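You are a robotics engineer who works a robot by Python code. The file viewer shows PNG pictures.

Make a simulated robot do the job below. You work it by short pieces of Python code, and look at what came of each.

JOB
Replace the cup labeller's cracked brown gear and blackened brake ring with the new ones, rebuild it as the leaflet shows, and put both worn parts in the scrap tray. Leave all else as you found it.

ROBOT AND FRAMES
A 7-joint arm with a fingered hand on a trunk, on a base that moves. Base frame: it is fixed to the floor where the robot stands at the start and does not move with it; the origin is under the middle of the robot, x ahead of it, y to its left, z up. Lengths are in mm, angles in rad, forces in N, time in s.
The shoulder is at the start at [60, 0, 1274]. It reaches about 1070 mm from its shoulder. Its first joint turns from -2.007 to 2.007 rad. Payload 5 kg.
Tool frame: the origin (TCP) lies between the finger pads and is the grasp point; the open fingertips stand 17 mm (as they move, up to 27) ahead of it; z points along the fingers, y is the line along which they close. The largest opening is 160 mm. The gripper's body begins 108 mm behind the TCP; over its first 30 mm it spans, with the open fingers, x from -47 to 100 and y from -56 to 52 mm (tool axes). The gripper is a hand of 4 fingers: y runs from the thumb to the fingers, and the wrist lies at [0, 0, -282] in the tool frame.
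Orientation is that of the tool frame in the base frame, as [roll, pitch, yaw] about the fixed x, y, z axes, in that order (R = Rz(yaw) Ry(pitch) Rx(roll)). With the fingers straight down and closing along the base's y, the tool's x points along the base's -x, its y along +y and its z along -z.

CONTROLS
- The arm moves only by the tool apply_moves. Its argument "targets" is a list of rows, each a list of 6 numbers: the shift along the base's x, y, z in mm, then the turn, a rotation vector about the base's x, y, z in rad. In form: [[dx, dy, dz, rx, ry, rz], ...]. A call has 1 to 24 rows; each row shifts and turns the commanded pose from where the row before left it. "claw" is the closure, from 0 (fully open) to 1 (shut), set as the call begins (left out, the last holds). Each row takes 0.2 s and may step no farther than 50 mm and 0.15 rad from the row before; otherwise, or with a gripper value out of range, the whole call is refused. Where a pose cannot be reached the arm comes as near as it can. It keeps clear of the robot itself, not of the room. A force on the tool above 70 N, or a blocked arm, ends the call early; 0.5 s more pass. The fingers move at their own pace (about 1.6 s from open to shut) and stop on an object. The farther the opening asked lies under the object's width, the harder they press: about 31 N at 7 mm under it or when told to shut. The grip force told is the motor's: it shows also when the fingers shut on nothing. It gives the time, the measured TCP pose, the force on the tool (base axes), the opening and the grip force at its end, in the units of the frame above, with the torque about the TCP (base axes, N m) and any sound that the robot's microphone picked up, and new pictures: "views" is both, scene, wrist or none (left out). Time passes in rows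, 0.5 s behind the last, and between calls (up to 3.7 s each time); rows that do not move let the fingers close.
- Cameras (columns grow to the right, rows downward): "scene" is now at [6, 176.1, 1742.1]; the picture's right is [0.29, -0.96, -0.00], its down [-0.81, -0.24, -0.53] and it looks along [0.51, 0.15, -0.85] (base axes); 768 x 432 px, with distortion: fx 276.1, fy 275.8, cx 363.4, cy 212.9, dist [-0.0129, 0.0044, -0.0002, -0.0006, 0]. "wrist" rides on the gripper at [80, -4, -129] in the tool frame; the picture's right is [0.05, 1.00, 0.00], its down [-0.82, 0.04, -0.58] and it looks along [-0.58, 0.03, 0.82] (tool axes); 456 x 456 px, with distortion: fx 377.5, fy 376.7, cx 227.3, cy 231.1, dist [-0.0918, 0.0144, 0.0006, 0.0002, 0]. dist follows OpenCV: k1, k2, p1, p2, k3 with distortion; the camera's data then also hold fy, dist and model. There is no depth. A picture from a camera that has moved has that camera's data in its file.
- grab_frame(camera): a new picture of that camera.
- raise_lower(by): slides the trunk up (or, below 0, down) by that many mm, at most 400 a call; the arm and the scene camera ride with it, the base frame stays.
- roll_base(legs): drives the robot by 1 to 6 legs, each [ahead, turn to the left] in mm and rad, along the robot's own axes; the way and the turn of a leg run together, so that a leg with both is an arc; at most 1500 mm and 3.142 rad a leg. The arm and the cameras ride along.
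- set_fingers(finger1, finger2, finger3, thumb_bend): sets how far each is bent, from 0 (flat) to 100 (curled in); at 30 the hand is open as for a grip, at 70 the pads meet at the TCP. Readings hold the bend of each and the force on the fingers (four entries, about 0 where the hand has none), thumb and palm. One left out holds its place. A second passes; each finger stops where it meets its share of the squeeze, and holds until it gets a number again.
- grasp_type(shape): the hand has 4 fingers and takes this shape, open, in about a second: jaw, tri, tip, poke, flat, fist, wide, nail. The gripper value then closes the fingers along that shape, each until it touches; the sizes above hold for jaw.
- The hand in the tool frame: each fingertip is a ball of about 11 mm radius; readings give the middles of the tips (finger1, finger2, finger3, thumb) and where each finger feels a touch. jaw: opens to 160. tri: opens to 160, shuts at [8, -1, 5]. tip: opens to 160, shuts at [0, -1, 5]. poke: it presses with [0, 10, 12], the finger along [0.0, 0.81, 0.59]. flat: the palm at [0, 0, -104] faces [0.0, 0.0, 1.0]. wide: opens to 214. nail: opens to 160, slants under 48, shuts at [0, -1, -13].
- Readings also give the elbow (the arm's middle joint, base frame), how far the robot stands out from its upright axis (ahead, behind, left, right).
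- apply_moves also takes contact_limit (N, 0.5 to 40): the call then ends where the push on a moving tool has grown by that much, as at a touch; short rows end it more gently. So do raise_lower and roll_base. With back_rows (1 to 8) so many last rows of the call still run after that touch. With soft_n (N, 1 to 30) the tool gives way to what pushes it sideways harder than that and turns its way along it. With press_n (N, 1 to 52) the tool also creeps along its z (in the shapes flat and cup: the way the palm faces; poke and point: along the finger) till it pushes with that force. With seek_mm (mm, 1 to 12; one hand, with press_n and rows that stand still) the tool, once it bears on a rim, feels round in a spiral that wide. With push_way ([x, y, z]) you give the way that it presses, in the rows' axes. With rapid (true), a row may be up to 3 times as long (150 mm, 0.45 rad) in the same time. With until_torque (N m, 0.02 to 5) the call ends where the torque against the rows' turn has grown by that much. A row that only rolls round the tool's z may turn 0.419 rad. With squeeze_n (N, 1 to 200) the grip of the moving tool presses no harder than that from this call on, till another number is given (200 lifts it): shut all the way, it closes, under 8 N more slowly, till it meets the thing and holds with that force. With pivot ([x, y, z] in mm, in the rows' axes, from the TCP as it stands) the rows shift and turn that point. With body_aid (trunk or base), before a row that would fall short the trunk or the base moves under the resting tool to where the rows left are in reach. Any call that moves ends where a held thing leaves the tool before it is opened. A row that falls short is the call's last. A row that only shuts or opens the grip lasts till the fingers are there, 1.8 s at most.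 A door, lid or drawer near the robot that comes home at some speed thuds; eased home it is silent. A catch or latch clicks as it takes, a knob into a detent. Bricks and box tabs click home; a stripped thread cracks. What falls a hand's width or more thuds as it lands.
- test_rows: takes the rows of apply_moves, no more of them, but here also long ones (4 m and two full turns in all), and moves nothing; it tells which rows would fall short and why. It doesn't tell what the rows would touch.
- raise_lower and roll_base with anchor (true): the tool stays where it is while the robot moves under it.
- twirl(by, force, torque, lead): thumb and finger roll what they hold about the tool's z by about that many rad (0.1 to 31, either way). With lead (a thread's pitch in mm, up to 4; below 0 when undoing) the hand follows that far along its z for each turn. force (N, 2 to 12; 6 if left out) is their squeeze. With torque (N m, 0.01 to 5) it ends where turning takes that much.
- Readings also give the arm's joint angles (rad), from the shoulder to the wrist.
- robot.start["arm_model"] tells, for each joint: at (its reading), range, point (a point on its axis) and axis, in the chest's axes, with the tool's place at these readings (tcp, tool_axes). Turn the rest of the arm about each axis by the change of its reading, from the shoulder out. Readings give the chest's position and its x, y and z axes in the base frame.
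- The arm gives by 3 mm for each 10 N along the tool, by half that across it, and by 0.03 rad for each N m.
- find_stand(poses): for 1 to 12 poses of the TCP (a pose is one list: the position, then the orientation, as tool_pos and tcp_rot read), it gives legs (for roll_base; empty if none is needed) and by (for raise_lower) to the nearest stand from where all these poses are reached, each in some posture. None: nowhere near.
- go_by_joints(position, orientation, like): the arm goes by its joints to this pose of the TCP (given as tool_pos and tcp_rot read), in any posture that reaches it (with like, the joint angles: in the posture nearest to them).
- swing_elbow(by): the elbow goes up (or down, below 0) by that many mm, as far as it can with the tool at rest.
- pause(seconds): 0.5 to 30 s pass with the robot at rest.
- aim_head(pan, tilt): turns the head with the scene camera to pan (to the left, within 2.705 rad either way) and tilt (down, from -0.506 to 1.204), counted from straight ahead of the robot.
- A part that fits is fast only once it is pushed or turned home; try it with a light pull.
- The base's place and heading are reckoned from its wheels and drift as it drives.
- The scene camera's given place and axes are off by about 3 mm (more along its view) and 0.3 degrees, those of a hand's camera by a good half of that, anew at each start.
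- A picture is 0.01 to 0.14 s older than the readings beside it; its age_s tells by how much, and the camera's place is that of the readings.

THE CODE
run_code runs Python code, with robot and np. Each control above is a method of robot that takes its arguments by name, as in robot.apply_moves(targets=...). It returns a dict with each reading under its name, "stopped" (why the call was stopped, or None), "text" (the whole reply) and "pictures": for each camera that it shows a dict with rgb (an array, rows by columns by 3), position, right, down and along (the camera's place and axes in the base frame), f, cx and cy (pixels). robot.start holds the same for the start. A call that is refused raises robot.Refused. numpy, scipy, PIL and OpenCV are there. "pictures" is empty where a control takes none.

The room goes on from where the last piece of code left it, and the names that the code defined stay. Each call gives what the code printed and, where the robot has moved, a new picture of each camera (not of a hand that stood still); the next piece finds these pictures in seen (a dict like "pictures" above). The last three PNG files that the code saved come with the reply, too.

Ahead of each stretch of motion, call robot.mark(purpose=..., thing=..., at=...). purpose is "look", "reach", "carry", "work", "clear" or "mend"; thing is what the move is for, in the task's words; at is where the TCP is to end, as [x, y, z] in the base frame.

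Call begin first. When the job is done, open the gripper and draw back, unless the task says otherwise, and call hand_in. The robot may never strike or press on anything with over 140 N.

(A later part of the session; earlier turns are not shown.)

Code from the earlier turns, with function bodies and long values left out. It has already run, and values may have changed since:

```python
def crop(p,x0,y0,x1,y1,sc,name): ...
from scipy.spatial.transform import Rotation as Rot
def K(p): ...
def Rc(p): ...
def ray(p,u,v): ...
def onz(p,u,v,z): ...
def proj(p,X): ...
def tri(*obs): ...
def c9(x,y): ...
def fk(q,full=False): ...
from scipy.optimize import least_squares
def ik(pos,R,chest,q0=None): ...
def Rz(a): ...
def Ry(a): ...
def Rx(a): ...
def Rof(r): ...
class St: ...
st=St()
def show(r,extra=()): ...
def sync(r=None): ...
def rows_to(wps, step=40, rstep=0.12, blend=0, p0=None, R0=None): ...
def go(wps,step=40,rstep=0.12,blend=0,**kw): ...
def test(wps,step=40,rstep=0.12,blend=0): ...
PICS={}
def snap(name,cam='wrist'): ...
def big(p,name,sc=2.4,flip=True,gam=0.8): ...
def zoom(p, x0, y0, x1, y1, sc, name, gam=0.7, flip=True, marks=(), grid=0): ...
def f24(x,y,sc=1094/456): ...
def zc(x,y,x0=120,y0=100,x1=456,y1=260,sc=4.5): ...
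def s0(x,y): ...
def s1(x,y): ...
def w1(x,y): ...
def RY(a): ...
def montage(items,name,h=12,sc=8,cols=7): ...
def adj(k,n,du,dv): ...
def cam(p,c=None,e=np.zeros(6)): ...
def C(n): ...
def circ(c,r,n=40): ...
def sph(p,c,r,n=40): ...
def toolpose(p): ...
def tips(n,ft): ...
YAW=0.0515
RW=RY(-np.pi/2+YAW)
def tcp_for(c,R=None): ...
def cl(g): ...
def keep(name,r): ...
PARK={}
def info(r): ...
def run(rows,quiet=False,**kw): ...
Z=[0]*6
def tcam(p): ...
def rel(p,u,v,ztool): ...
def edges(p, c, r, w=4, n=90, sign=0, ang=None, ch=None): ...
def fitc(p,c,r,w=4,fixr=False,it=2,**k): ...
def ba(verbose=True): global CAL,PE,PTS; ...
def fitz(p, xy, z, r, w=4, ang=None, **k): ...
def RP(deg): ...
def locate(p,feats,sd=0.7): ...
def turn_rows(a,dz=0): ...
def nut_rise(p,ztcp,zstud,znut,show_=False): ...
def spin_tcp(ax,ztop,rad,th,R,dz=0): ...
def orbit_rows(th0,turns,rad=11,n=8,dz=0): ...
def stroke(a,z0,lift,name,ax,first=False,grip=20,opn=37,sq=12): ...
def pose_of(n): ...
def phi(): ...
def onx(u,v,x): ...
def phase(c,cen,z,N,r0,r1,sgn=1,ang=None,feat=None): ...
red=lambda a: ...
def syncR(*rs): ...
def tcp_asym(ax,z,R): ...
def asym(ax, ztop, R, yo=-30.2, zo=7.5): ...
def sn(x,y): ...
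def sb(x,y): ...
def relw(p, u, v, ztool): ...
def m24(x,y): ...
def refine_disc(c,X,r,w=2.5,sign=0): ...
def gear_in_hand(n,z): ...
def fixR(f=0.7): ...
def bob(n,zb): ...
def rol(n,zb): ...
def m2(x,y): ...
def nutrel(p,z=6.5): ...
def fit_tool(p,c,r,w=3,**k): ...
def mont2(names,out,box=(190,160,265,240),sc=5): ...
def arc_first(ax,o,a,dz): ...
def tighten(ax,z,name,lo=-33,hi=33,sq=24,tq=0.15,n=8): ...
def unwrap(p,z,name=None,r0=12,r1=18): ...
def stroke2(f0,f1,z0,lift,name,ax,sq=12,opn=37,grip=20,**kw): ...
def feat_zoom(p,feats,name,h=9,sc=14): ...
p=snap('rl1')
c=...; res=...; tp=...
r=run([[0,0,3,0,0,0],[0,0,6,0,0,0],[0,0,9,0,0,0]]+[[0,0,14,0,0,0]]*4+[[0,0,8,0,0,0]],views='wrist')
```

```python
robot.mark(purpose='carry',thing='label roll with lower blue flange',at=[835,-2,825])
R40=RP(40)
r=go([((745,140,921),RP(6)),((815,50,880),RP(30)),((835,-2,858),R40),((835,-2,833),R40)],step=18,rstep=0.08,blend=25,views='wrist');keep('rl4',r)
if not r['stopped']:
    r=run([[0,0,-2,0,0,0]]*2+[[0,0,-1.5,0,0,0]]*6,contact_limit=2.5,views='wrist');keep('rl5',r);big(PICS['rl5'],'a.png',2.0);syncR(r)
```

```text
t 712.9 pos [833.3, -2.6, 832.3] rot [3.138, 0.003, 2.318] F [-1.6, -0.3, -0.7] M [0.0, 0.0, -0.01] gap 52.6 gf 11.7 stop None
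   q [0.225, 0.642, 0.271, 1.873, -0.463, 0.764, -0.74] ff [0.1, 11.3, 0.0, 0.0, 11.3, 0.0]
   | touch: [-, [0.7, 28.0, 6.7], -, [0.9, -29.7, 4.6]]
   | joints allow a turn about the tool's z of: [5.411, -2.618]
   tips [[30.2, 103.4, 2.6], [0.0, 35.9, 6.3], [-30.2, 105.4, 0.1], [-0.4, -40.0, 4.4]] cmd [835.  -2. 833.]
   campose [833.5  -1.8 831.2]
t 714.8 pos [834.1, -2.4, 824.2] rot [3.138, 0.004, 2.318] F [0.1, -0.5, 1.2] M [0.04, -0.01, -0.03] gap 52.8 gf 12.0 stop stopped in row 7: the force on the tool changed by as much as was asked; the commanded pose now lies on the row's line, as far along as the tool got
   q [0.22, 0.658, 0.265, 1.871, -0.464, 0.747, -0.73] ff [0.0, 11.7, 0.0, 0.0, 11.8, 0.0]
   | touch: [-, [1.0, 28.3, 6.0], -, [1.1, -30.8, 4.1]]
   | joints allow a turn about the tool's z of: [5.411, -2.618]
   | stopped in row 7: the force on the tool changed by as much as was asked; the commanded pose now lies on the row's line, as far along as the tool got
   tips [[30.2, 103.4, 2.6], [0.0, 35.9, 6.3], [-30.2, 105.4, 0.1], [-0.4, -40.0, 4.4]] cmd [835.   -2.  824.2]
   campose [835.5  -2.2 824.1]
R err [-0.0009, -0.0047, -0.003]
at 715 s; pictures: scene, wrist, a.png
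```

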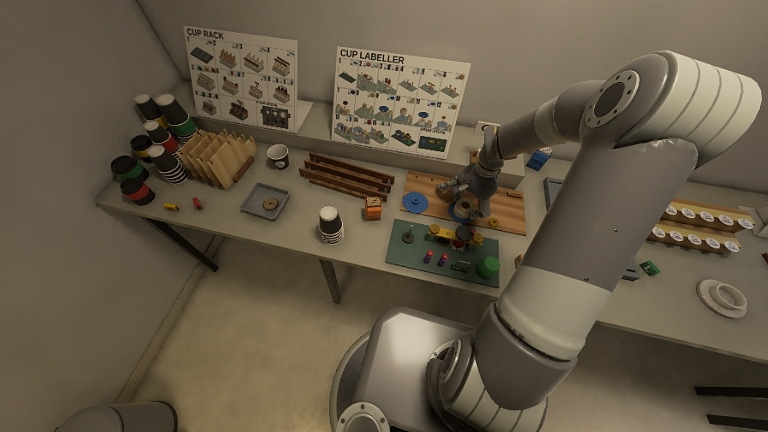

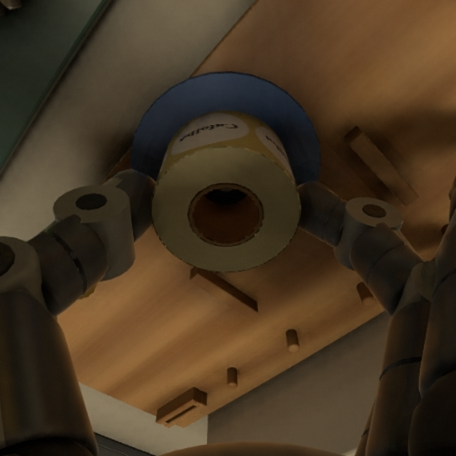

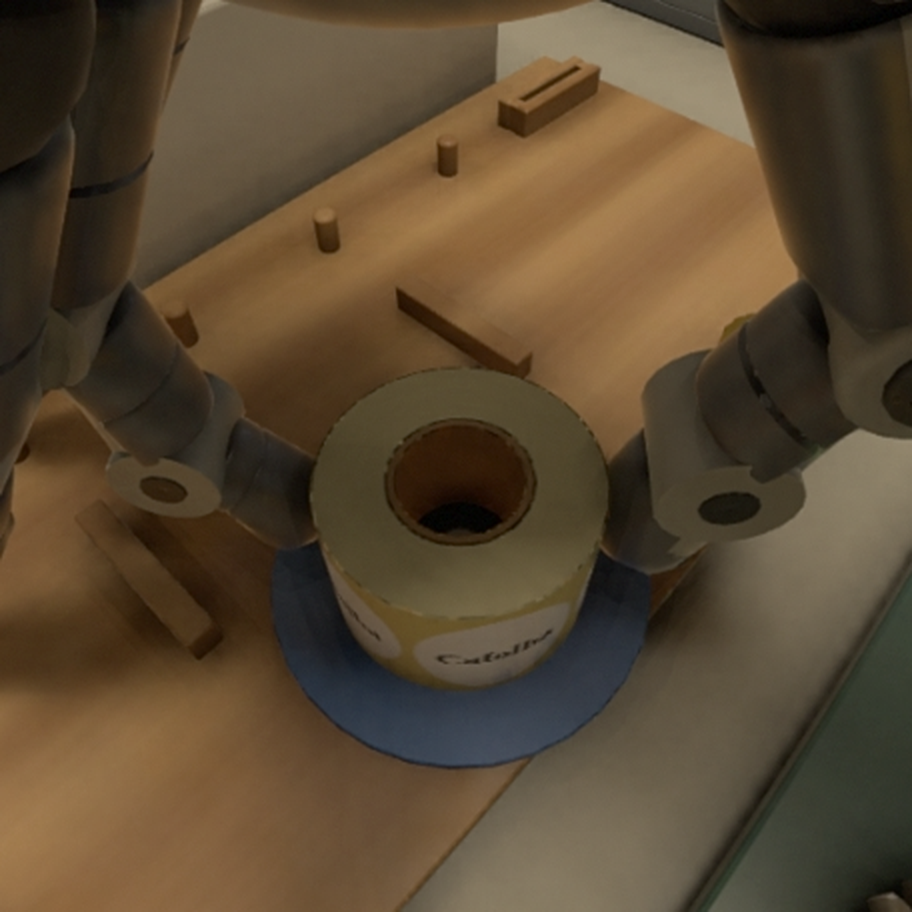

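```python
PARK['roll']=np.array([835,-2.2,824.2])
for k in ['ge%d'%i for i in range(8,19)]+['tr0','tr1','tr2','tr3']+['wg%d'%i for i in range(8)]:
    P=PICS[k];y=P['tR'][:,1];ft=P.get('ft',[0]*4)
    print(k,P['tp'],round(np.degrees(np.arctan2(y[1],y[0])-YAW)),round(float(y[2]),3),ft)
big(PICS['wg2'],'a.png',2.0);big(PICS['tr2'],'b.png',2.0)
s=seen['scene'];zoom(s,380,190,460,260,12,'c.png',flip=False)
```

```text
ge8 [723.   23.3 810.9] 44 0.028 [[29.7, 125.6, -14.6], [0.2, 13.0, 6.2], [-29.7, 126.3, -17.6], [-0.1, -83.9, 3.5]]
ge9 [721.2  23.4 810.3] 44 0.02 [[29.7, 125.6, -14.6], [-0.2, 5.3, 3.3], [-29.7, 126.3, -17.6], [0.0, -70.4, 5.9]]
ge10 [722.6  23.1 807.3] 44 -0.025 [[29.7, 125.6, -14.6], [0.0, 3.2, 2.7], [-29.7, 126.3, -17.6], [0.3, -69.4, 5.8]]
ge11 [722.   23.2 805.3] 44 -0.059 [[30.7, 127.6, -17.3], [-0.2, 4.0, 2.3], [-29.7, 126.3, -17.6], [0.3, -69.4, 5.8]]
ge12 [721.7  22.4 811.4] 44 -0.068 [[30.7, 127.6, -17.3], [-0.3, 3.3, 1.0], [-29.7, 126.3, -17.6], [-0.2, -60.2, 6.2]]
ge13 [701.8   0.1 824.8] 44 -0.008 [[30.3, 125.1, -14.7], [-0.3, 38.8, -5.5], [-30.4, 124.5, -15.1], [0.0, -39.8, -7.0]]
ge14 [701.4   1.6 799. ] 45 -0.003 [[30.3, 125.1, -14.7], [-0.3, 38.8, -5.5], [-30.4, 124.5, -15.1], [-0.8, -41.0, -7.9]]
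ge15 [700.5   2.3 797.8] 45 -0.01 [[29.5, 118.6, -9.2], [-0.2, 32.0, -10.8], [-29.9, 119.3, -9.2], [0.2, -36.6, -11.9]]
ge16 [701.8   1.1 797.4] 44 -0.001 [[29.3, 105.8, -0.6], [-0.4, 30.7, -11.0], [-30.4, 102.1, 1.5], [-0.5, -35.5, -13.1]]
ge17 [701.2   1.7 811.6] 45 -0.01 [[31.4, 95.1, 4.7], [-0.1, 32.1, -11.7], [-30.2, 94.8, 3.9], [-0.5, -35.5, -13.1]]
ge18 [701.8   0.5 891.4] 45 0.005 [[31.4, 95.1, 4.7], [-0.5, 30.8, -11.4], [-30.2, 94.8, 3.9], [-0.5, -35.5, -13.1]]
tr0 [674.7 632.9 848.8] 0 0.009 [[31.4, 95.1, 4.7], [-0.5, 30.8, -11.4], [-30.2, 94.8, 3.9], [-0.5, -35.5, -13.1]]
tr1 [675.1 635.9 800.8] 0 0.004 [[31.4, 95.1, 4.7], [-0.5, 30.8, -11.4], [-30.2, 94.8, 3.9], [-0.5, -35.5, -13.1]]
tr2 [675.1 636.  801. ] 0 0.004 [0, 0, 0, 0]
tr3 [676.1 637.1 857.6] 0 0.002 [[30.0, 124.1, -14.9], [-0.5, 38.8, -4.7], [-30.7, 122.2, -13.1], [-0.2, -41.3, -6.4]]
wg0 [824.2 163.9 823.6] -27 0.001 [[30.5, 124.7, -14.6], [-0.5, 38.8, -4.7], [-30.7, 122.2, -13.1], [-0.2, -41.3, -6.4]]
wg1 [826.7 164.5 795.9] -27 0.001 [[30.5, 124.7, -14.6], [-0.5, 38.8, -4.7], [-30.7, 122.2, -13.1], [-0.2, -41.3, -6.4]]
wg2 [825.7 165.6 794.1] -27 -0.006 [[29.3, 117.9, -8.7], [-0.5, 30.1, -11.7], [-30.1, 115.4, -7.0], [0.3, -37.8, -12.2]]
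wg3 [825.9 164.4 812.6] -27 -0.006 [[30.3, 98.4, 3.3], [0.2, 31.0, -10.9], [-29.9, 107.0, -1.1], [0.3, -37.8, -12.2]]
wg4 [700.8   0.6 846.6] 44 -0.002 [[29.7, 109.5, -4.1], [0.2, 31.0, -10.9], [-30.5, 112.9, -5.0], [0.4, -36.6, -13.2]]
wg5 [702.9   1.3 824.6] 44 -0.002 [[29.7, 109.5, -4.1], [0.2, 31.0, -10.9], [-30.5, 112.9, -5.0], [0.4, -36.6, -13.2]]
wg6 [702.8   2.1 798.6] 44 -0.0 [[29.7, 109.5, -4.1], [0.2, 31.0, -10.9], [-30.5, 112.9, -5.0], [0.4, -36.6, -13.2]]
wg7 [702.7   2.  858.3] 44 -0.002 [[29.2, 124.5, -14.5], [-0.3, 39.0, -5.0], [-30.4, 122.7, -13.5], [-0.1, -40.6, -7.4]]
at 715 s; pictures: a.png, b.png, c.png
```

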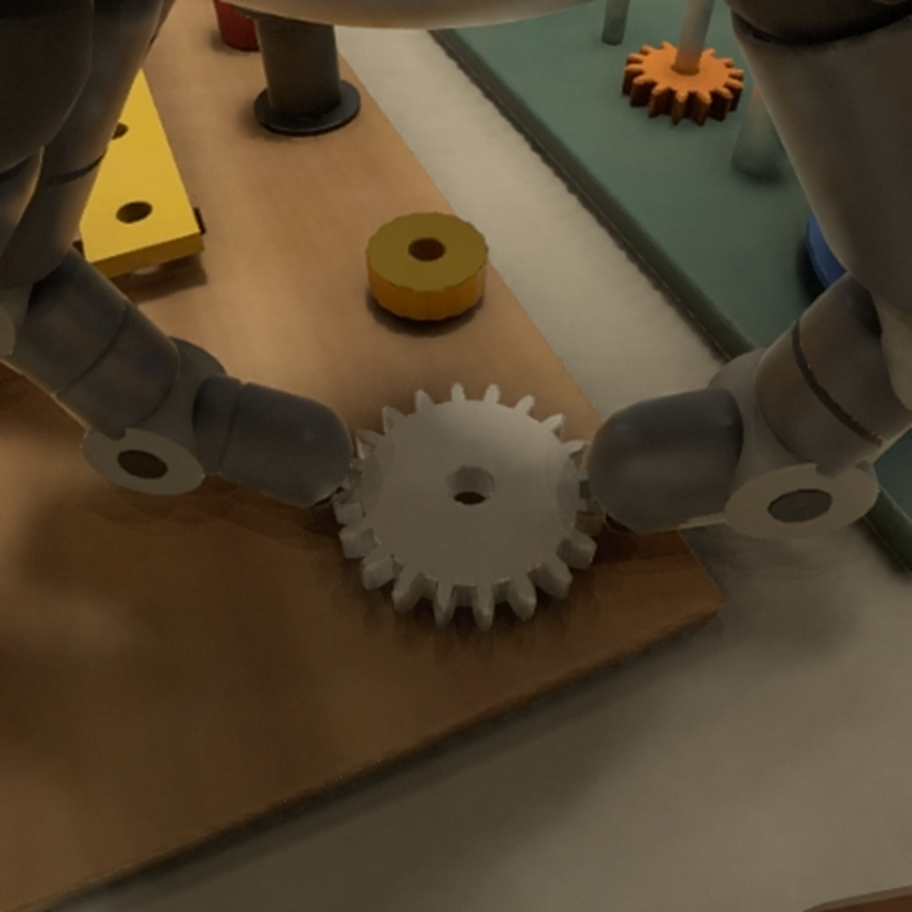

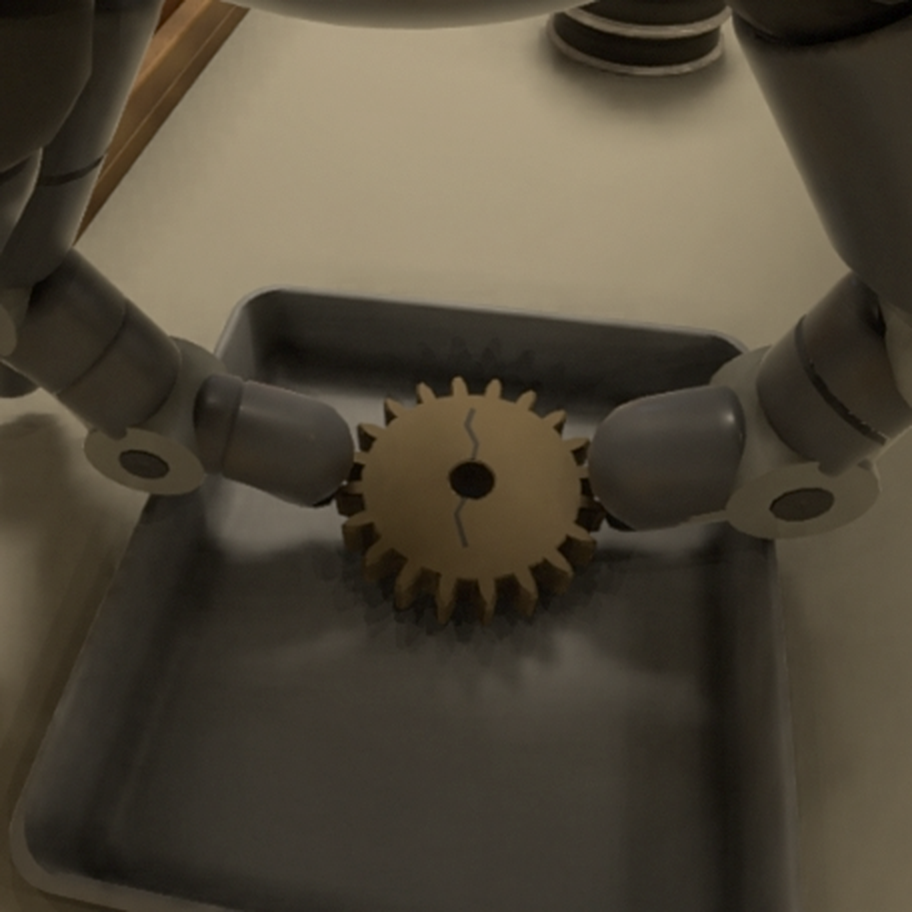

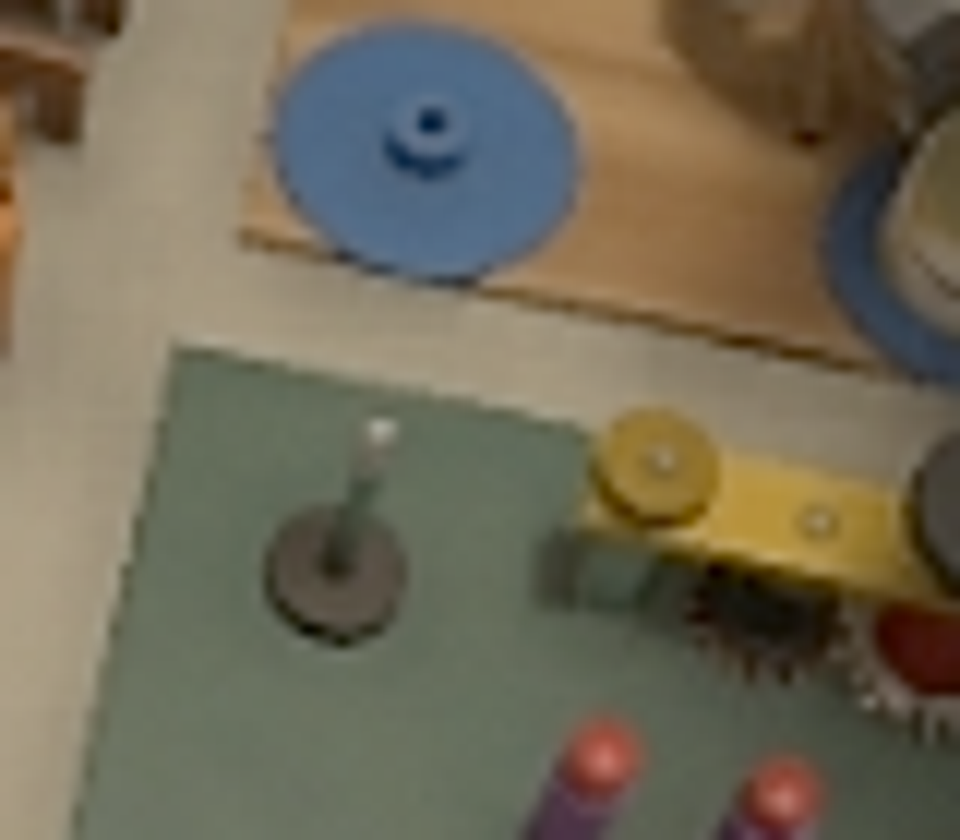

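```python
robot.mark(purpose='clear',thing='label roll',at=[835,-2,890])
fixR()
r=run([Z,[0,0,3,0,0,0],[0,0,14,0,0,0]],claw=cl(72),quiet=True)
r=go([((833,2,880),None),((790,70,900),RP(20))],step=28,rstep=0.12,blend=20,quiet=True);show(r)
robot.mark(purpose='reach',thing='blackened brake ring',at=[680,154.2,796])
r=robot.grasp_type(shape='nail');st.r=r
r=go([((680,154.2,905),RW),((680,154.2,860),RW),((680,154.2,824),RW)],step=17,rstep=0.08,blend=20,claw=cl(52),views='wrist');keep('ob0',r)
p=snap('ob1');big(p,'a.png',2.0);syncR(r)
```

```text
R err [-0.0009, -0.0047, -0.003]
t 718.4 pos [790.1, 70.4, 899.8] rot [-3.141, -0.001, 1.977] F [-0.5, 0.0, 0.2] M [-0.02, 0.04, 0.0] gap 72.6 gf 0.1 stop None
   q [0.07, 0.442, 0.25, 1.984, -0.384, 0.857, -0.356] ff [0.0, 0.0, 0.0, 0.0, 0.0, 0.0]
   | joints allow a turn about the tool's z of: [5.236, -3.142]
t 722.6 pos [679.3, 153.7, 823.2] rot [-3.14, -0.003, 1.628] F [0.3, -0.4, -0.1] M [-0.04, -0.01, -0.03] gap 52.5 gf 0.0 stop None
   q [-0.218, 0.452, 0.187, 2.262, -0.312, 0.51, 0.365] ff [0.0, 0.0, 0.0, 0.0, 0.0, 0.0]
   | joints allow a turn about the tool's z of: [4.538, -4.014]
   tips [[30.4, 123.0, -13.2], [-0.2, 35.9, -7.5], [-29.9, 125.0, -15.3], [0.6, -39.1, -10.0]] cmd [680.  154.2 824. ]
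   campose [679.5 155.6 824.7]
R err [0.003, 0.002, 0.0057]
at 723 s; pictures: scene, wrist, a.png
```

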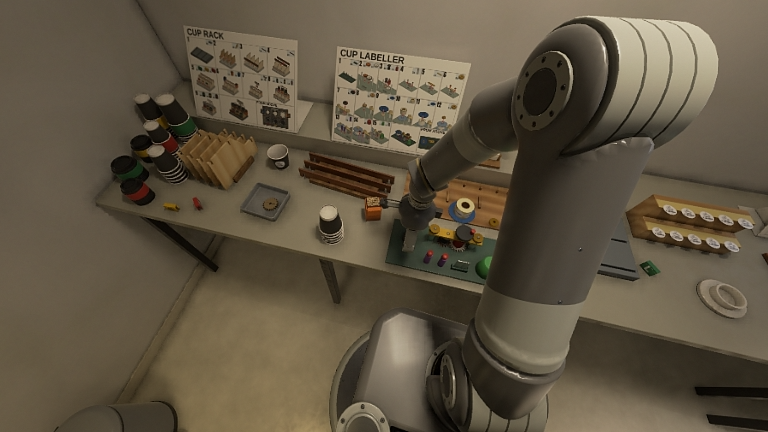

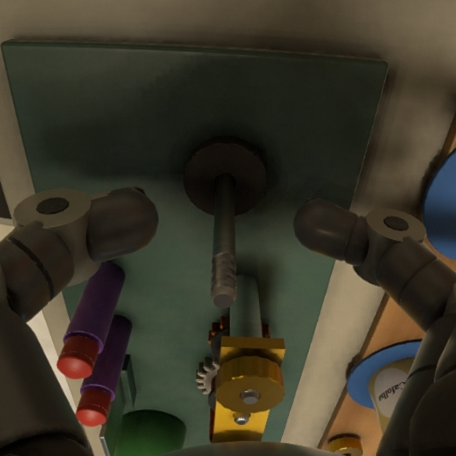

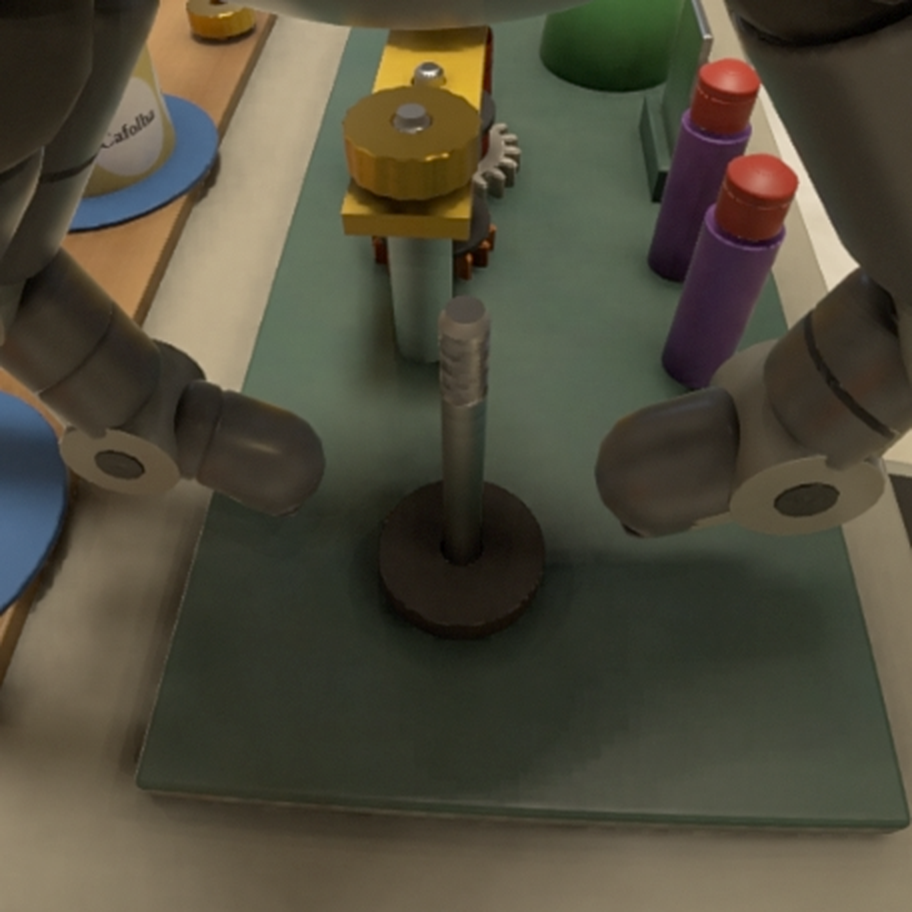

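```python
c,tp,res=locate(p,{'studS':m2(464,311),'studL':m2(412,112),'studM':m2(430,70),'pBL':m2(137,783),'pFL':m2(910,820)});print(tp,res)
for z in (797,800,803): print(fitc(c,(679.2,154.2,z),19,4,ang=np.r_[-60:40:3,140:240:3]))
zoom(p,175,130,280,230,8,'a.png',gam=0.45)
for k in ('ge15','ge17','wg3','wg4'):
    print(k,fit_tool(PICS[k],(0,-2,-4),22,4))
```

```text
[679.72 153.62 823.42] [-0.1  0.2  0.3  0.4  0.7 -0.2 -1.7  0.1  0.2 -0.7]
(array([679.27, 152.17, 797.  ]), np.float64(19.33), 0.13, 65)
(array([679.14, 153.74, 800.  ]), np.float64(18.96), 0.12, 66)
(array([679.  , 155.28, 803.  ]), np.float64(18.58), 0.13, 66)
ge15 (array([-0.78, -0.68, -4.  ]), np.float64(21.56), 0.17, 83)
ge17 (array([-0.43, -0.71, -4.  ]), np.float64(21.62), 0.2, 77)
wg3 (array([ 0.61, -1.55, -4.  ]), np.float64(21.57), 0.15, 77)
wg4 (array([ 0.28, -1.32, -4.  ]), np.float64(21.51), 0.17, 71)
at 723 s; pictures: a.png
```

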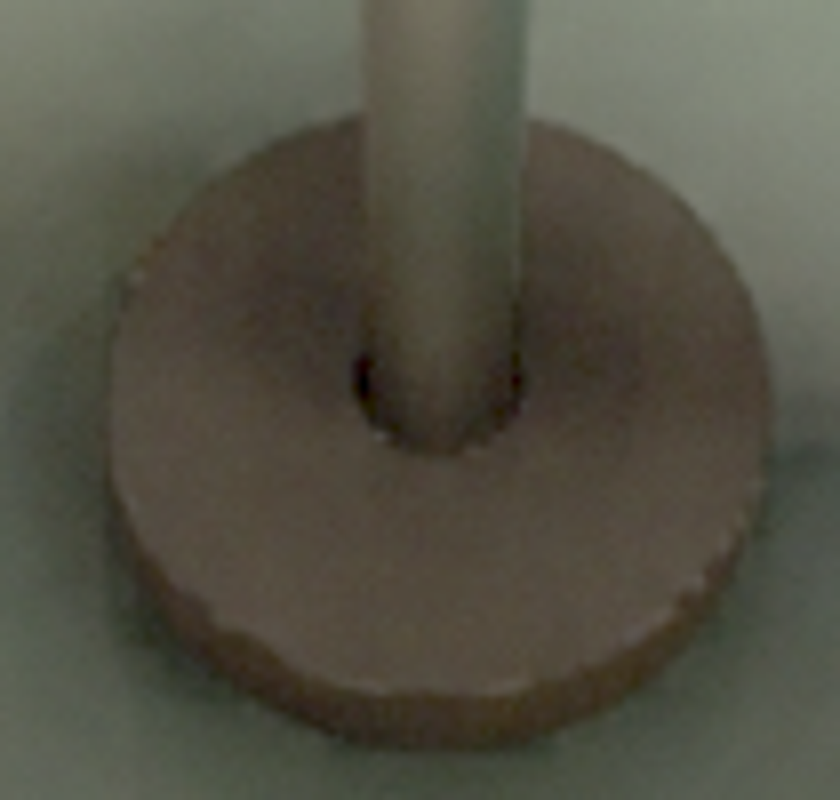

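```python
fixR();RN=RW@Rx(0.01);rv=Rot.from_matrix(RN@st.R.T).as_rotvec()
rows=[[0.5,0.4,-5,*map(float,rv)]]+[[0,0,-5,0,0,0]]*3+[[0,0,-3,0,0,0]]+[[0,0,-1.2,0,0,0]]*8
r=run(rows,contact_limit=2.5,views='wrist');keep('ob2',r);big(PICS['ob2'],'a.png',2.0)
print(fit_tool(PICS['ob2'],(0,-1,st.m[2]-800.3),19,4,ang=np.r_[-60:60:3,130:160:3,200:230:3]))
```

```text
R err [0.003, 0.002, 0.0057]
t 725.4 pos [681.0, 154.2, 795.6] rot [-3.132, -0.002, 1.618] F [-0.4, -0.5, -0.3] M [-0.02, -0.03, -0.01] gap 52.0 gf 0.0 stop stopped in row 12: the force on the tool changed by as much as was asked; the commanded pose now lies on the row's line, as far along as the tool got
   q [-0.243, 0.527, 0.159, 2.25, -0.314, 0.445, 0.407] ff [0.1, 0.5, 0.1, 0.0, 0.1, 0.0]
   | touch: [-, [-1.5, 32.3, 2.8], -, -]
   | joints allow a turn about the tool's z of: [4.189, -4.014]
   | stopped in row 12: the force on the tool changed by as much as was asked; the commanded pose now lies on the row's line, as far along as the tool got
   tips [[30.4, 123.0, -13.2], [0.4, 37.3, -7.7], [-29.9, 125.0, -15.3], [0.9, -38.8, -11.7]] cmd [680.5 154.6 795.8]
   campose [680.3 154.1 796. ]
(array([-0.5, -1.2, -4.5]), np.float64(18.97), 0.13, 59)
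at 725 s; pictures: scene, wrist, a.png
```

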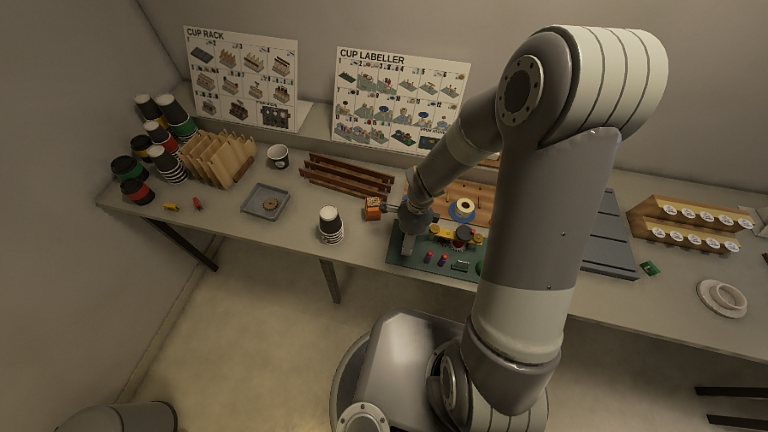

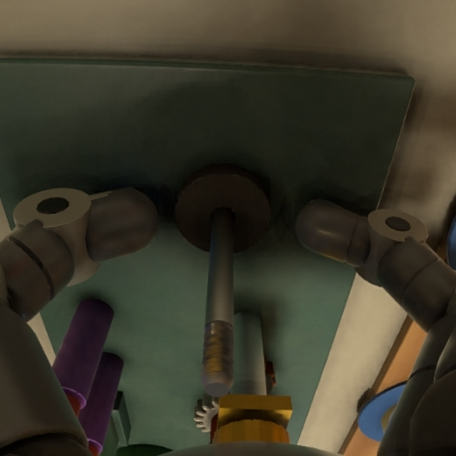

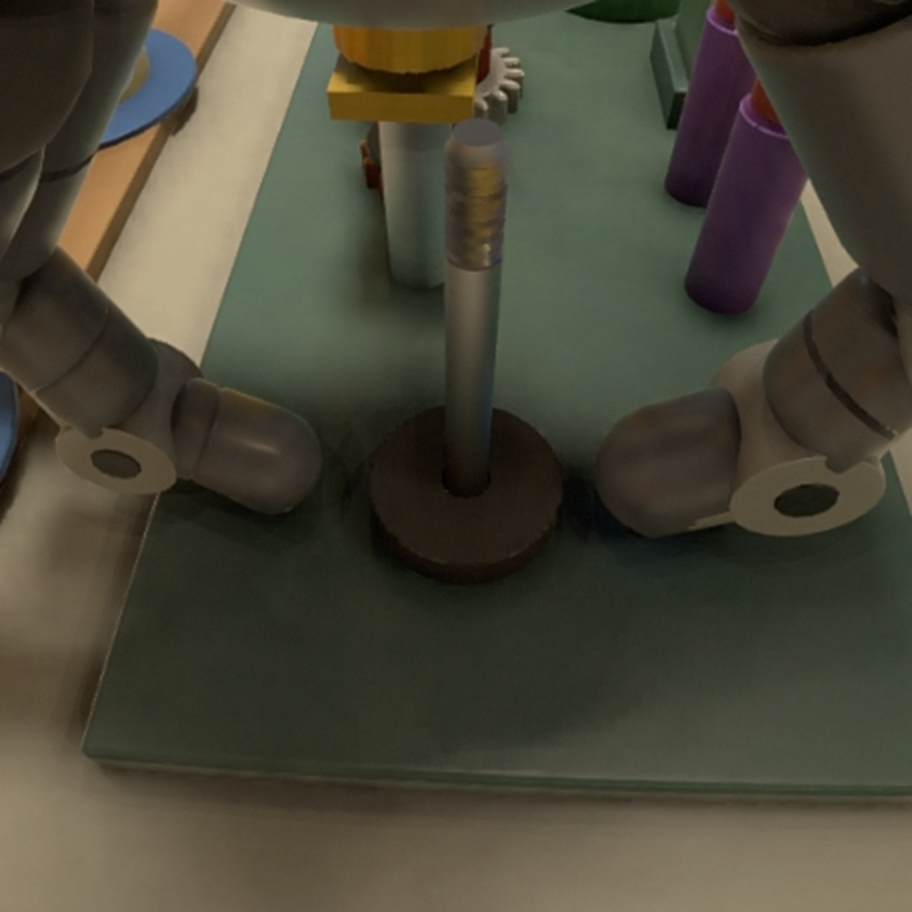

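```python
r=run([[0,-0.3,-0.4,0,0,0],Z,Z,Z],claw=1,squeeze_n=5,press_n=3,views='wrist');keep('ob3',r)
robot.mark(purpose='carry',thing='blackened brake ring',at=[676,688,800])
r=run([[0,0,4,0,0,0],[0,0,7,0,0,0],[0,0,8,0,0,0]],squeeze_n=7,views='wrist');keep('ob4',r);big(PICS['ob3'],'a.png',2.0);big(PICS['ob4'],'b.png',2.0)
```

```text
t 728.5 pos [681.6, 155.7, 798.8] rot [3.129, -0.003, 1.62] F [1.9, 0.5, 4.9] M [0.02, -0.6, 0.0] gap 26.0 gf 5.3 stop None
   q [-0.253, 0.515, 0.15, 2.26, -0.318, 0.422, 0.422] ff [2.8, 4.6, 2.7, 0.0, 2.7, 0.0]
   | mean force: [2.89, -0.44, 5.03]
   | touch: [[29.6, 103.6, 8.7], [0.3, 14.0, -2.1], [-29.9, 103.8, 9.1], [0.1, -24.5, -1.6]]
   | joints allow a turn about the tool's z of: [4.189, -4.014]
   tips [[29.8, 103.8, 0.1], [0.9, 21.3, -11.5], [-30.9, 103.7, -0.1], [-0.7, -32.6, -13.5]] cmd [680.5 154.3 798.5]
   campose [681.9 154.4 798.2]
t 729.5 pos [683.0, 153.6, 815.4] rot [-3.133, -0.005, 1.622] F [4.7, 0.5, -1.8] M [0.01, -0.05, 0.0] gap 24.6 gf 7.0 stop None
   q [-0.22, 0.476, 0.18, 2.255, -0.307, 0.494, 0.372] ff [0.0, 9.6, 0.0, 0.0, 4.8, 0.1]
   | touch: [-, [1.1, 16.4, -1.0], -, [-0.4, -22.3, -2.5]]
   | joints allow a turn about the tool's z of: [4.538, -4.014]
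   tips [[29.4, 95.0, 4.7], [-0.3, 22.4, -10.1], [-30.6, 95.9, 3.3], [-0.2, -30.1, -14.5]] cmd [680.5 154.3 817.5]
   campose [681.3 154.6 816.1]
at 729 s; pictures: scene, wrist, a.png, b.png
```

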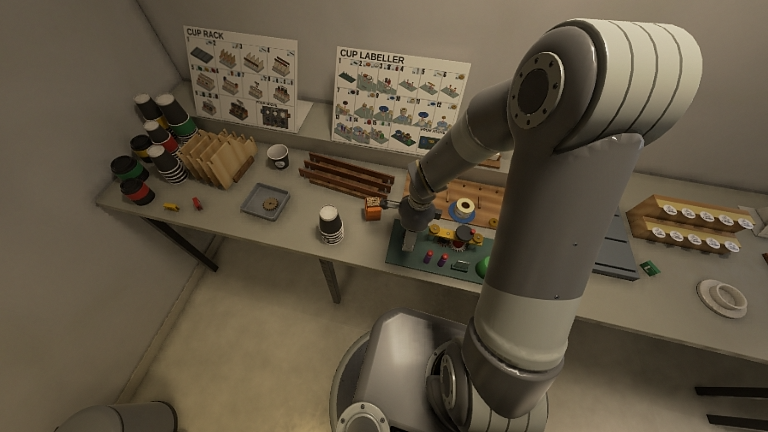

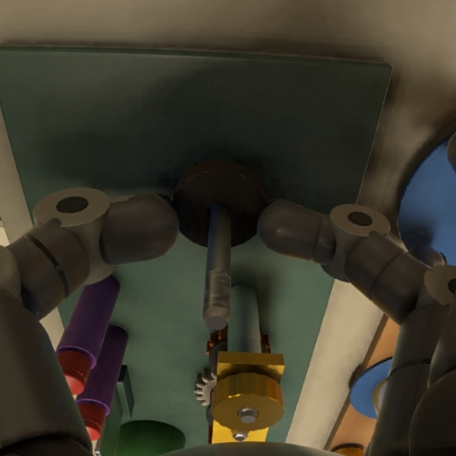

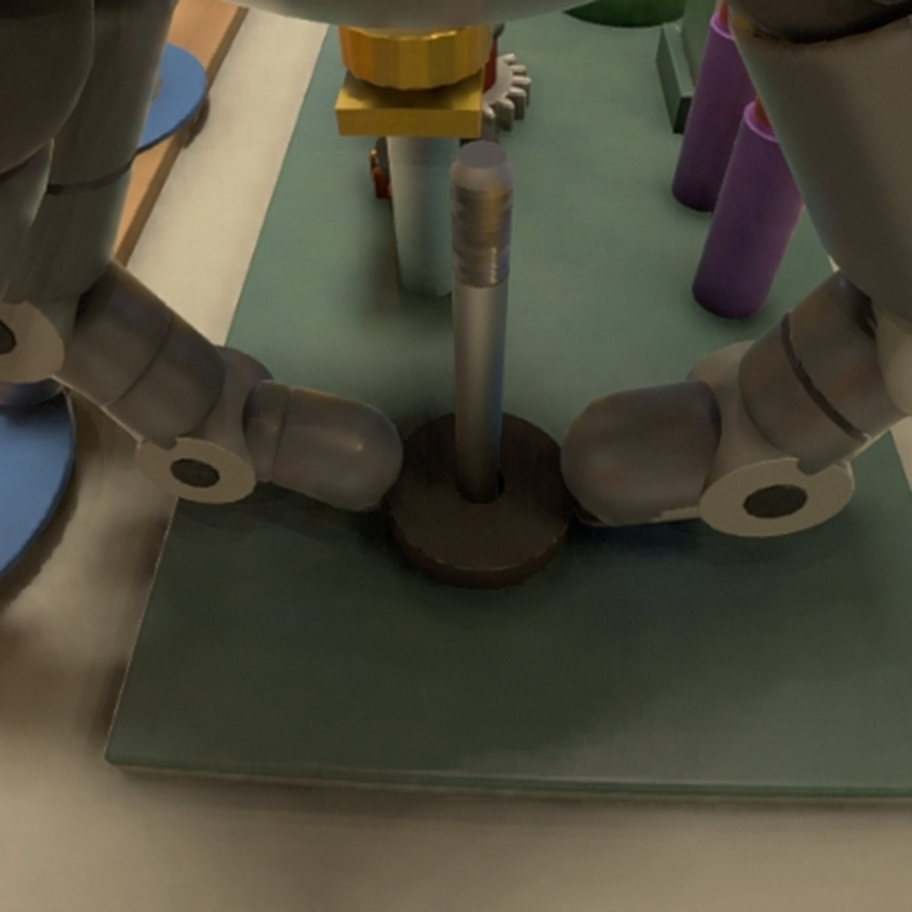

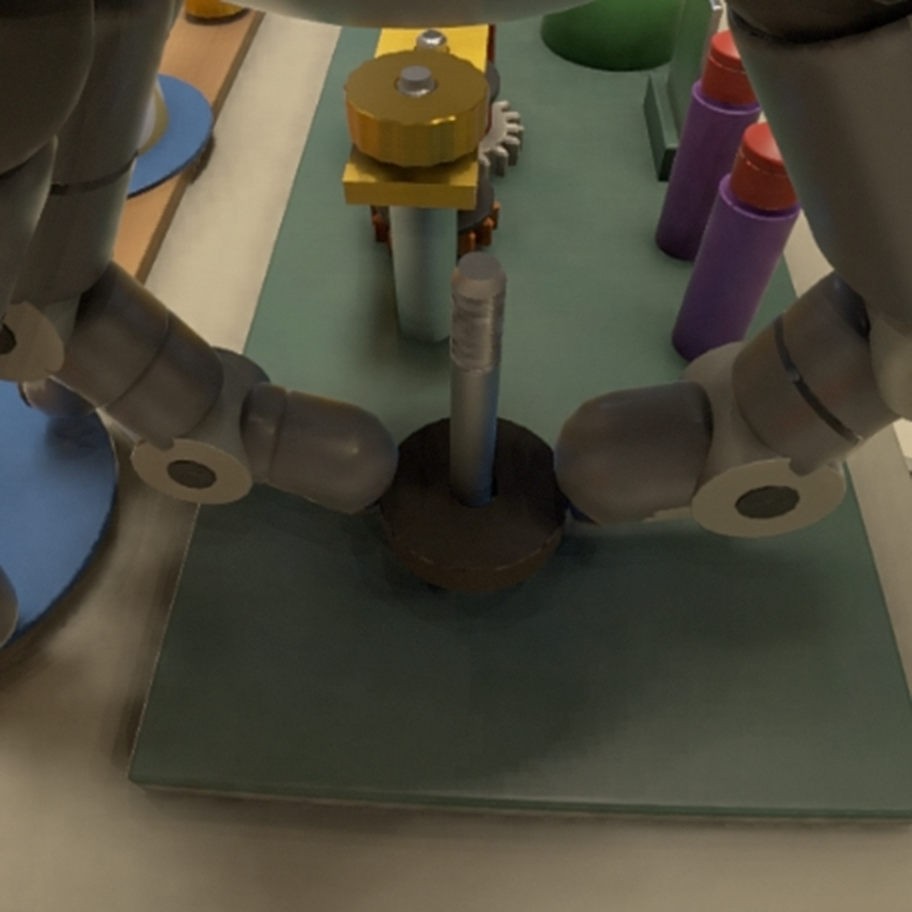

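```python
p=snap('ob5')
def fit3(P,c0,r,ang,w=4):
    tc=tcam(P);c0=np.array(c0,float)
    for it in range(2):
        E=edges(tc,c0,r,w if it==0 else 2,ang=ang)
        def f(x):
            out=[]
            for u,v in E:
                o,d=ray(tc,u,v);X=o+d*(x[2]-o[2])/d[2];out.append(np.hypot(X[0]-x[0],X[1]-x[1])-r)
            return np.array(out)
        s=least_squares(f,c0,loss='cauchy',f_scale=0.2);c0=s.x
    return c0.round(2),np.median(abs(s.fun)).round(2),len(E)
A=np.r_[-65:65:3,135:160:3,200:225:3]
for k in ('ob2','ob3','ob4','ob5'): print(k,fit3(PICS[k],(0,-2.5,-2),19,A,w=3.5))
mont2(['ob3','ob5'],'a.png',box=(150,150,290,260),sc=6)
```

```text
ob2 (array([ 0.72, -3.13, -4.22]), np.float64(0.24), 36)
ob3 (array([-0.36, -4.17, -2.71]), np.float64(0.07), 53)
ob4 (array([-1.32, -2.84,  0.31]), np.float64(0.07), 51)
ob5 (array([-1.44, -2.89,  0.46]), np.float64(0.1), 52)
at 729 s; pictures: a.png
```

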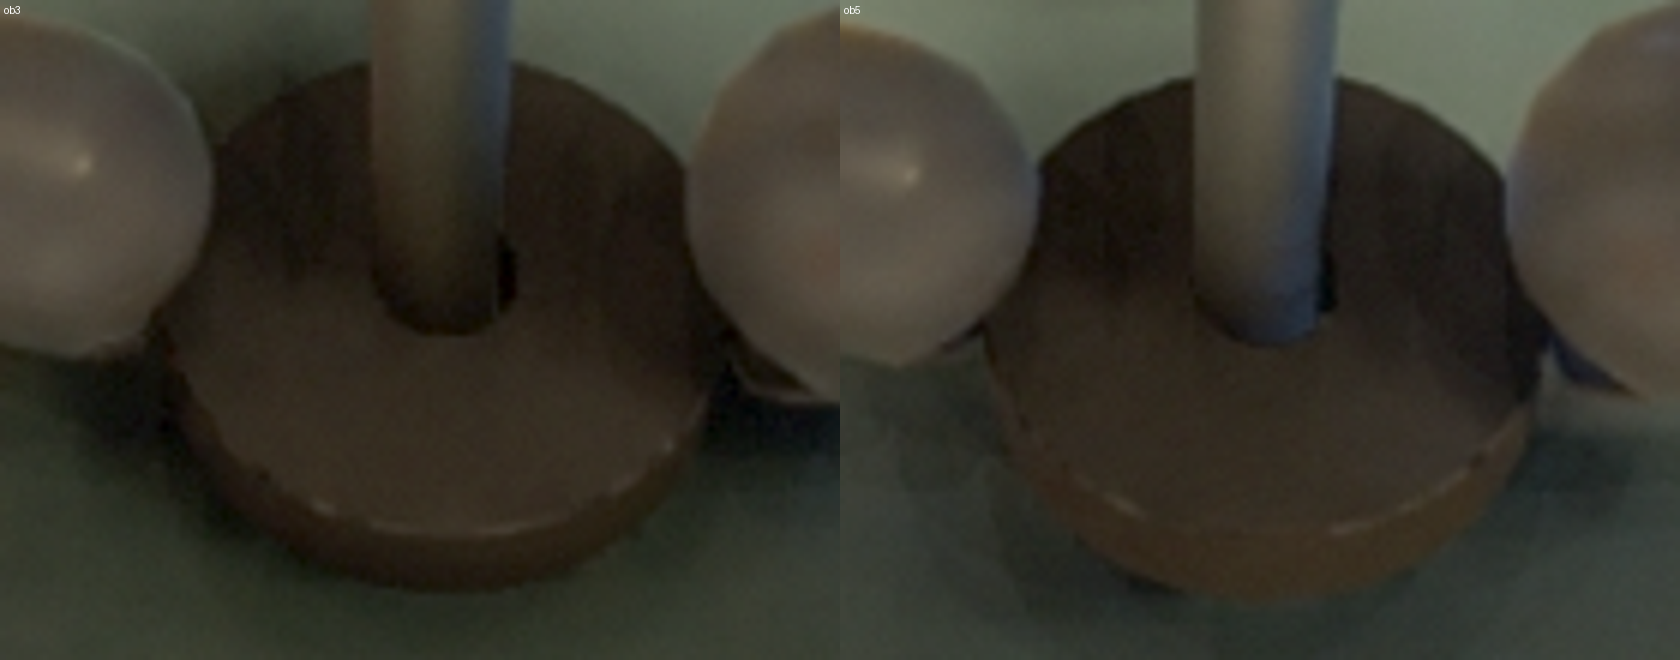

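```python
robot.mark(purpose='mend',thing='blackened brake ring',at=[682,154,793])
r=run([[1.6,0,-4,0,0,0],[0,0,-4,0,0,0]],quiet=True);show(r)
r=run([Z,Z,Z],claw=cl(36),views='wrist');keep('ob6',r);big(PICS['ob6'],'a.png',2.0);syncR(r)
```

```text
t 730.1 pos [682.8, 154.3, 808.0] rot [-3.129, -0.005, 1.62] F [1.1, -0.2, 0.6] M [-0.02, 0.0, 0.0] gap 24.6 gf 6.7 stop None
   q [-0.225, 0.499, 0.175, 2.248, -0.309, 0.483, 0.379] ff [0.0, 8.6, 0.0, 0.0, 7.0, 0.1]
   | touch: [-, [1.0, 15.2, -1.3], -, [0.0, -23.0, -1.6]]
   | joints allow a turn about the tool's z of: [4.538, -4.014]
t 731.5 pos [682.6, 153.9, 808.0] rot [-3.13, -0.007, 1.62] F [-0.2, 0.3, 0.2] M [0.01, 0.0, -0.03] gap 37.3 gf 0.0 stop None
   q [-0.225, 0.497, 0.175, 2.25, -0.309, 0.482, 0.379] ff [0.1, 0.0, 0.0, 0.1, 0.0, 0.1]
   | mean force: [0.21, -0.03, -0.18]
   | joints allow a turn about the tool's z of: [4.538, -4.014]
   tips [[30.2, 122.7, -13.6], [-0.4, 28.9, -11.2], [-30.7, 123.4, -14.2], [0.0, -32.0, -13.8]] cmd [682.1 154.3 809.5]
   campose [681.  154.5 807.8]
R err [0.0046, 0.002, -0.0029]
at 732 s; pictures: scene, wrist, a.png
```

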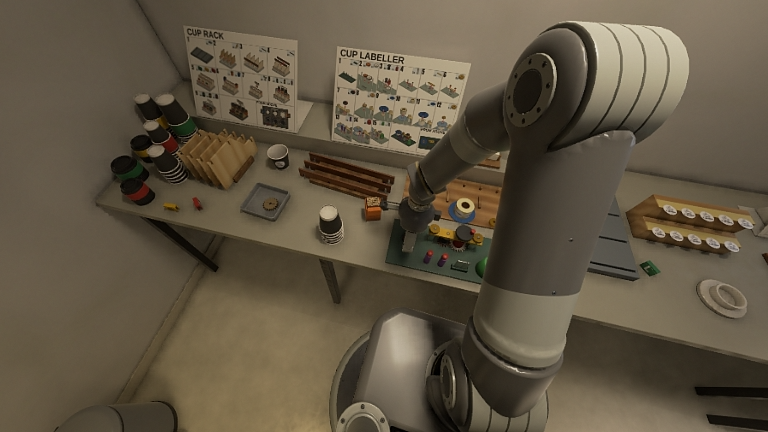

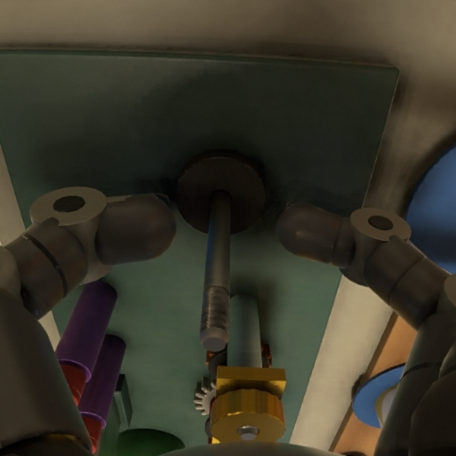

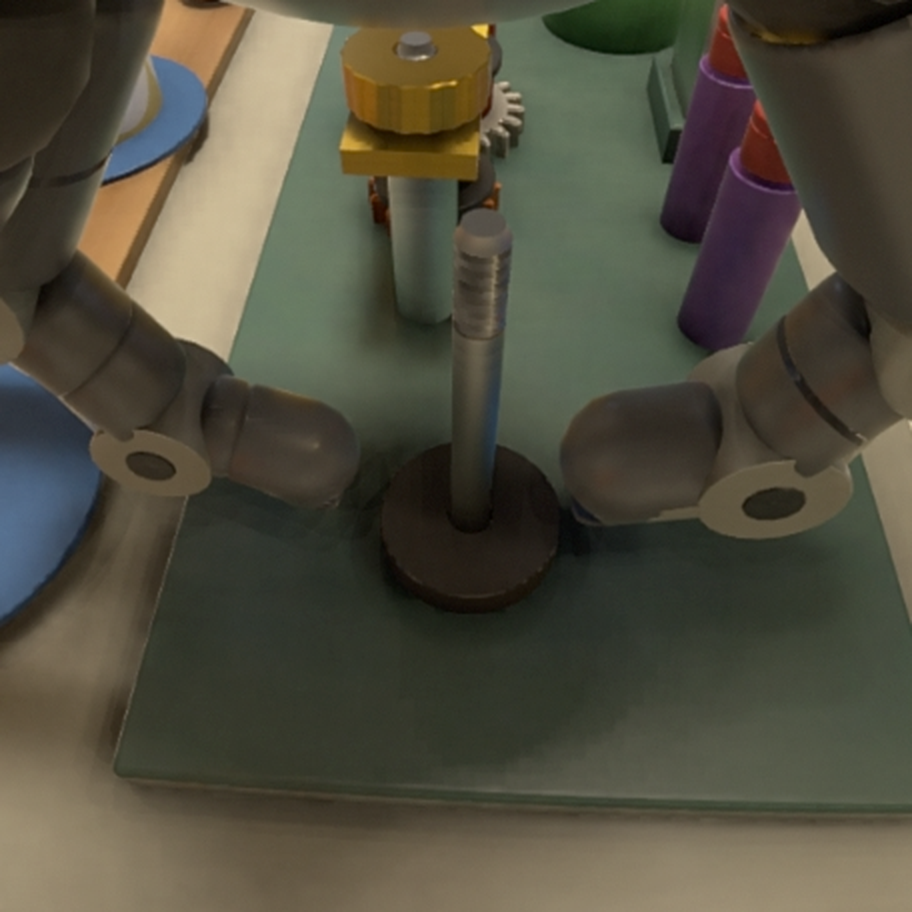

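```python
def onx(P,u,v,x):
    o,d=ray(tcam(P),u,v);return (o+d*(x-o[0])/d[0]).round(1)
for k,pts in [('ob6',{'thK':(775,503),'thKl':(699,512),'thKr':(851,487),'fK':(151,465),'fKl':(90,447),'fKr':(211,478),'thnail':(590,522),'fnail':(328,506)}),('ob2',{'thK':(808,499),'fK':(115,462)}),('ob4',{'thK':(767,500),'fK':(191,473)}),('tr2',{'thK':(801,503),'fK':(143,463)})]:
    for n,q in pts.items(): print(k,n,[onx(PICS[k],*m2(*q),x) for x in ((11,14) if 'K' in n else (0,5))])
zoom(PICS['ob6'],20,170,200,260,7,'a.png',gam=0.5);zoom(PICS['ob6'],260,180,440,270,7,'b.png',gam=0.5)
```

```text
ob6 thK [array([ 11. , -55.3, -18.5]), array([ 14. , -53.1, -23.3])]
ob6 thKl [array([ 11. , -43. , -14.5]), array([ 14. , -41.3, -19.5])]
ob6 thKr [array([ 11. , -66.4, -24.4]), array([ 14. , -63.7, -29. ])]
ob6 fK [array([ 11. ,  53.1, -22.4]), array([ 14. ,  50.7, -27. ])]
ob6 fKl [array([ 11. ,  62.3, -27.1]), array([ 14. ,  59.5, -31.5])]
ob6 fKr [array([ 11. ,  43.3, -19. ]), array([ 14. ,  41.2, -23.8])]
ob6 thnail [array([  0. , -27.6,   9.5]), array([  5. , -26.1,   0.8])]
ob6 fnail [array([ 0. , 27.8,  7.5]), array([ 5. , 25.9, -1. ])]
ob2 thK [array([ 11. , -60.6, -20.2]), array([ 14. , -58.1, -24.9])]
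ob2 fK [array([ 11. ,  59.5, -22.8]), array([ 14. ,  56.8, -27.4])]
ob4 thK [array([ 11. , -53.6, -19.4]), array([ 14. , -51.4, -24.1])]
ob4 fK [array([ 11. ,  46.5, -20.4]), array([ 14. ,  44.3, -25.1])]
tr2 thK [array([ 11. , -59.9, -18.8]), array([ 14. , -57.4, -23.6])]
tr2 fK [array([ 11. ,  54.4, -22.9]), array([ 14. ,  51.9, -27.5])]
at 732 s; pictures: a.png, b.png
```

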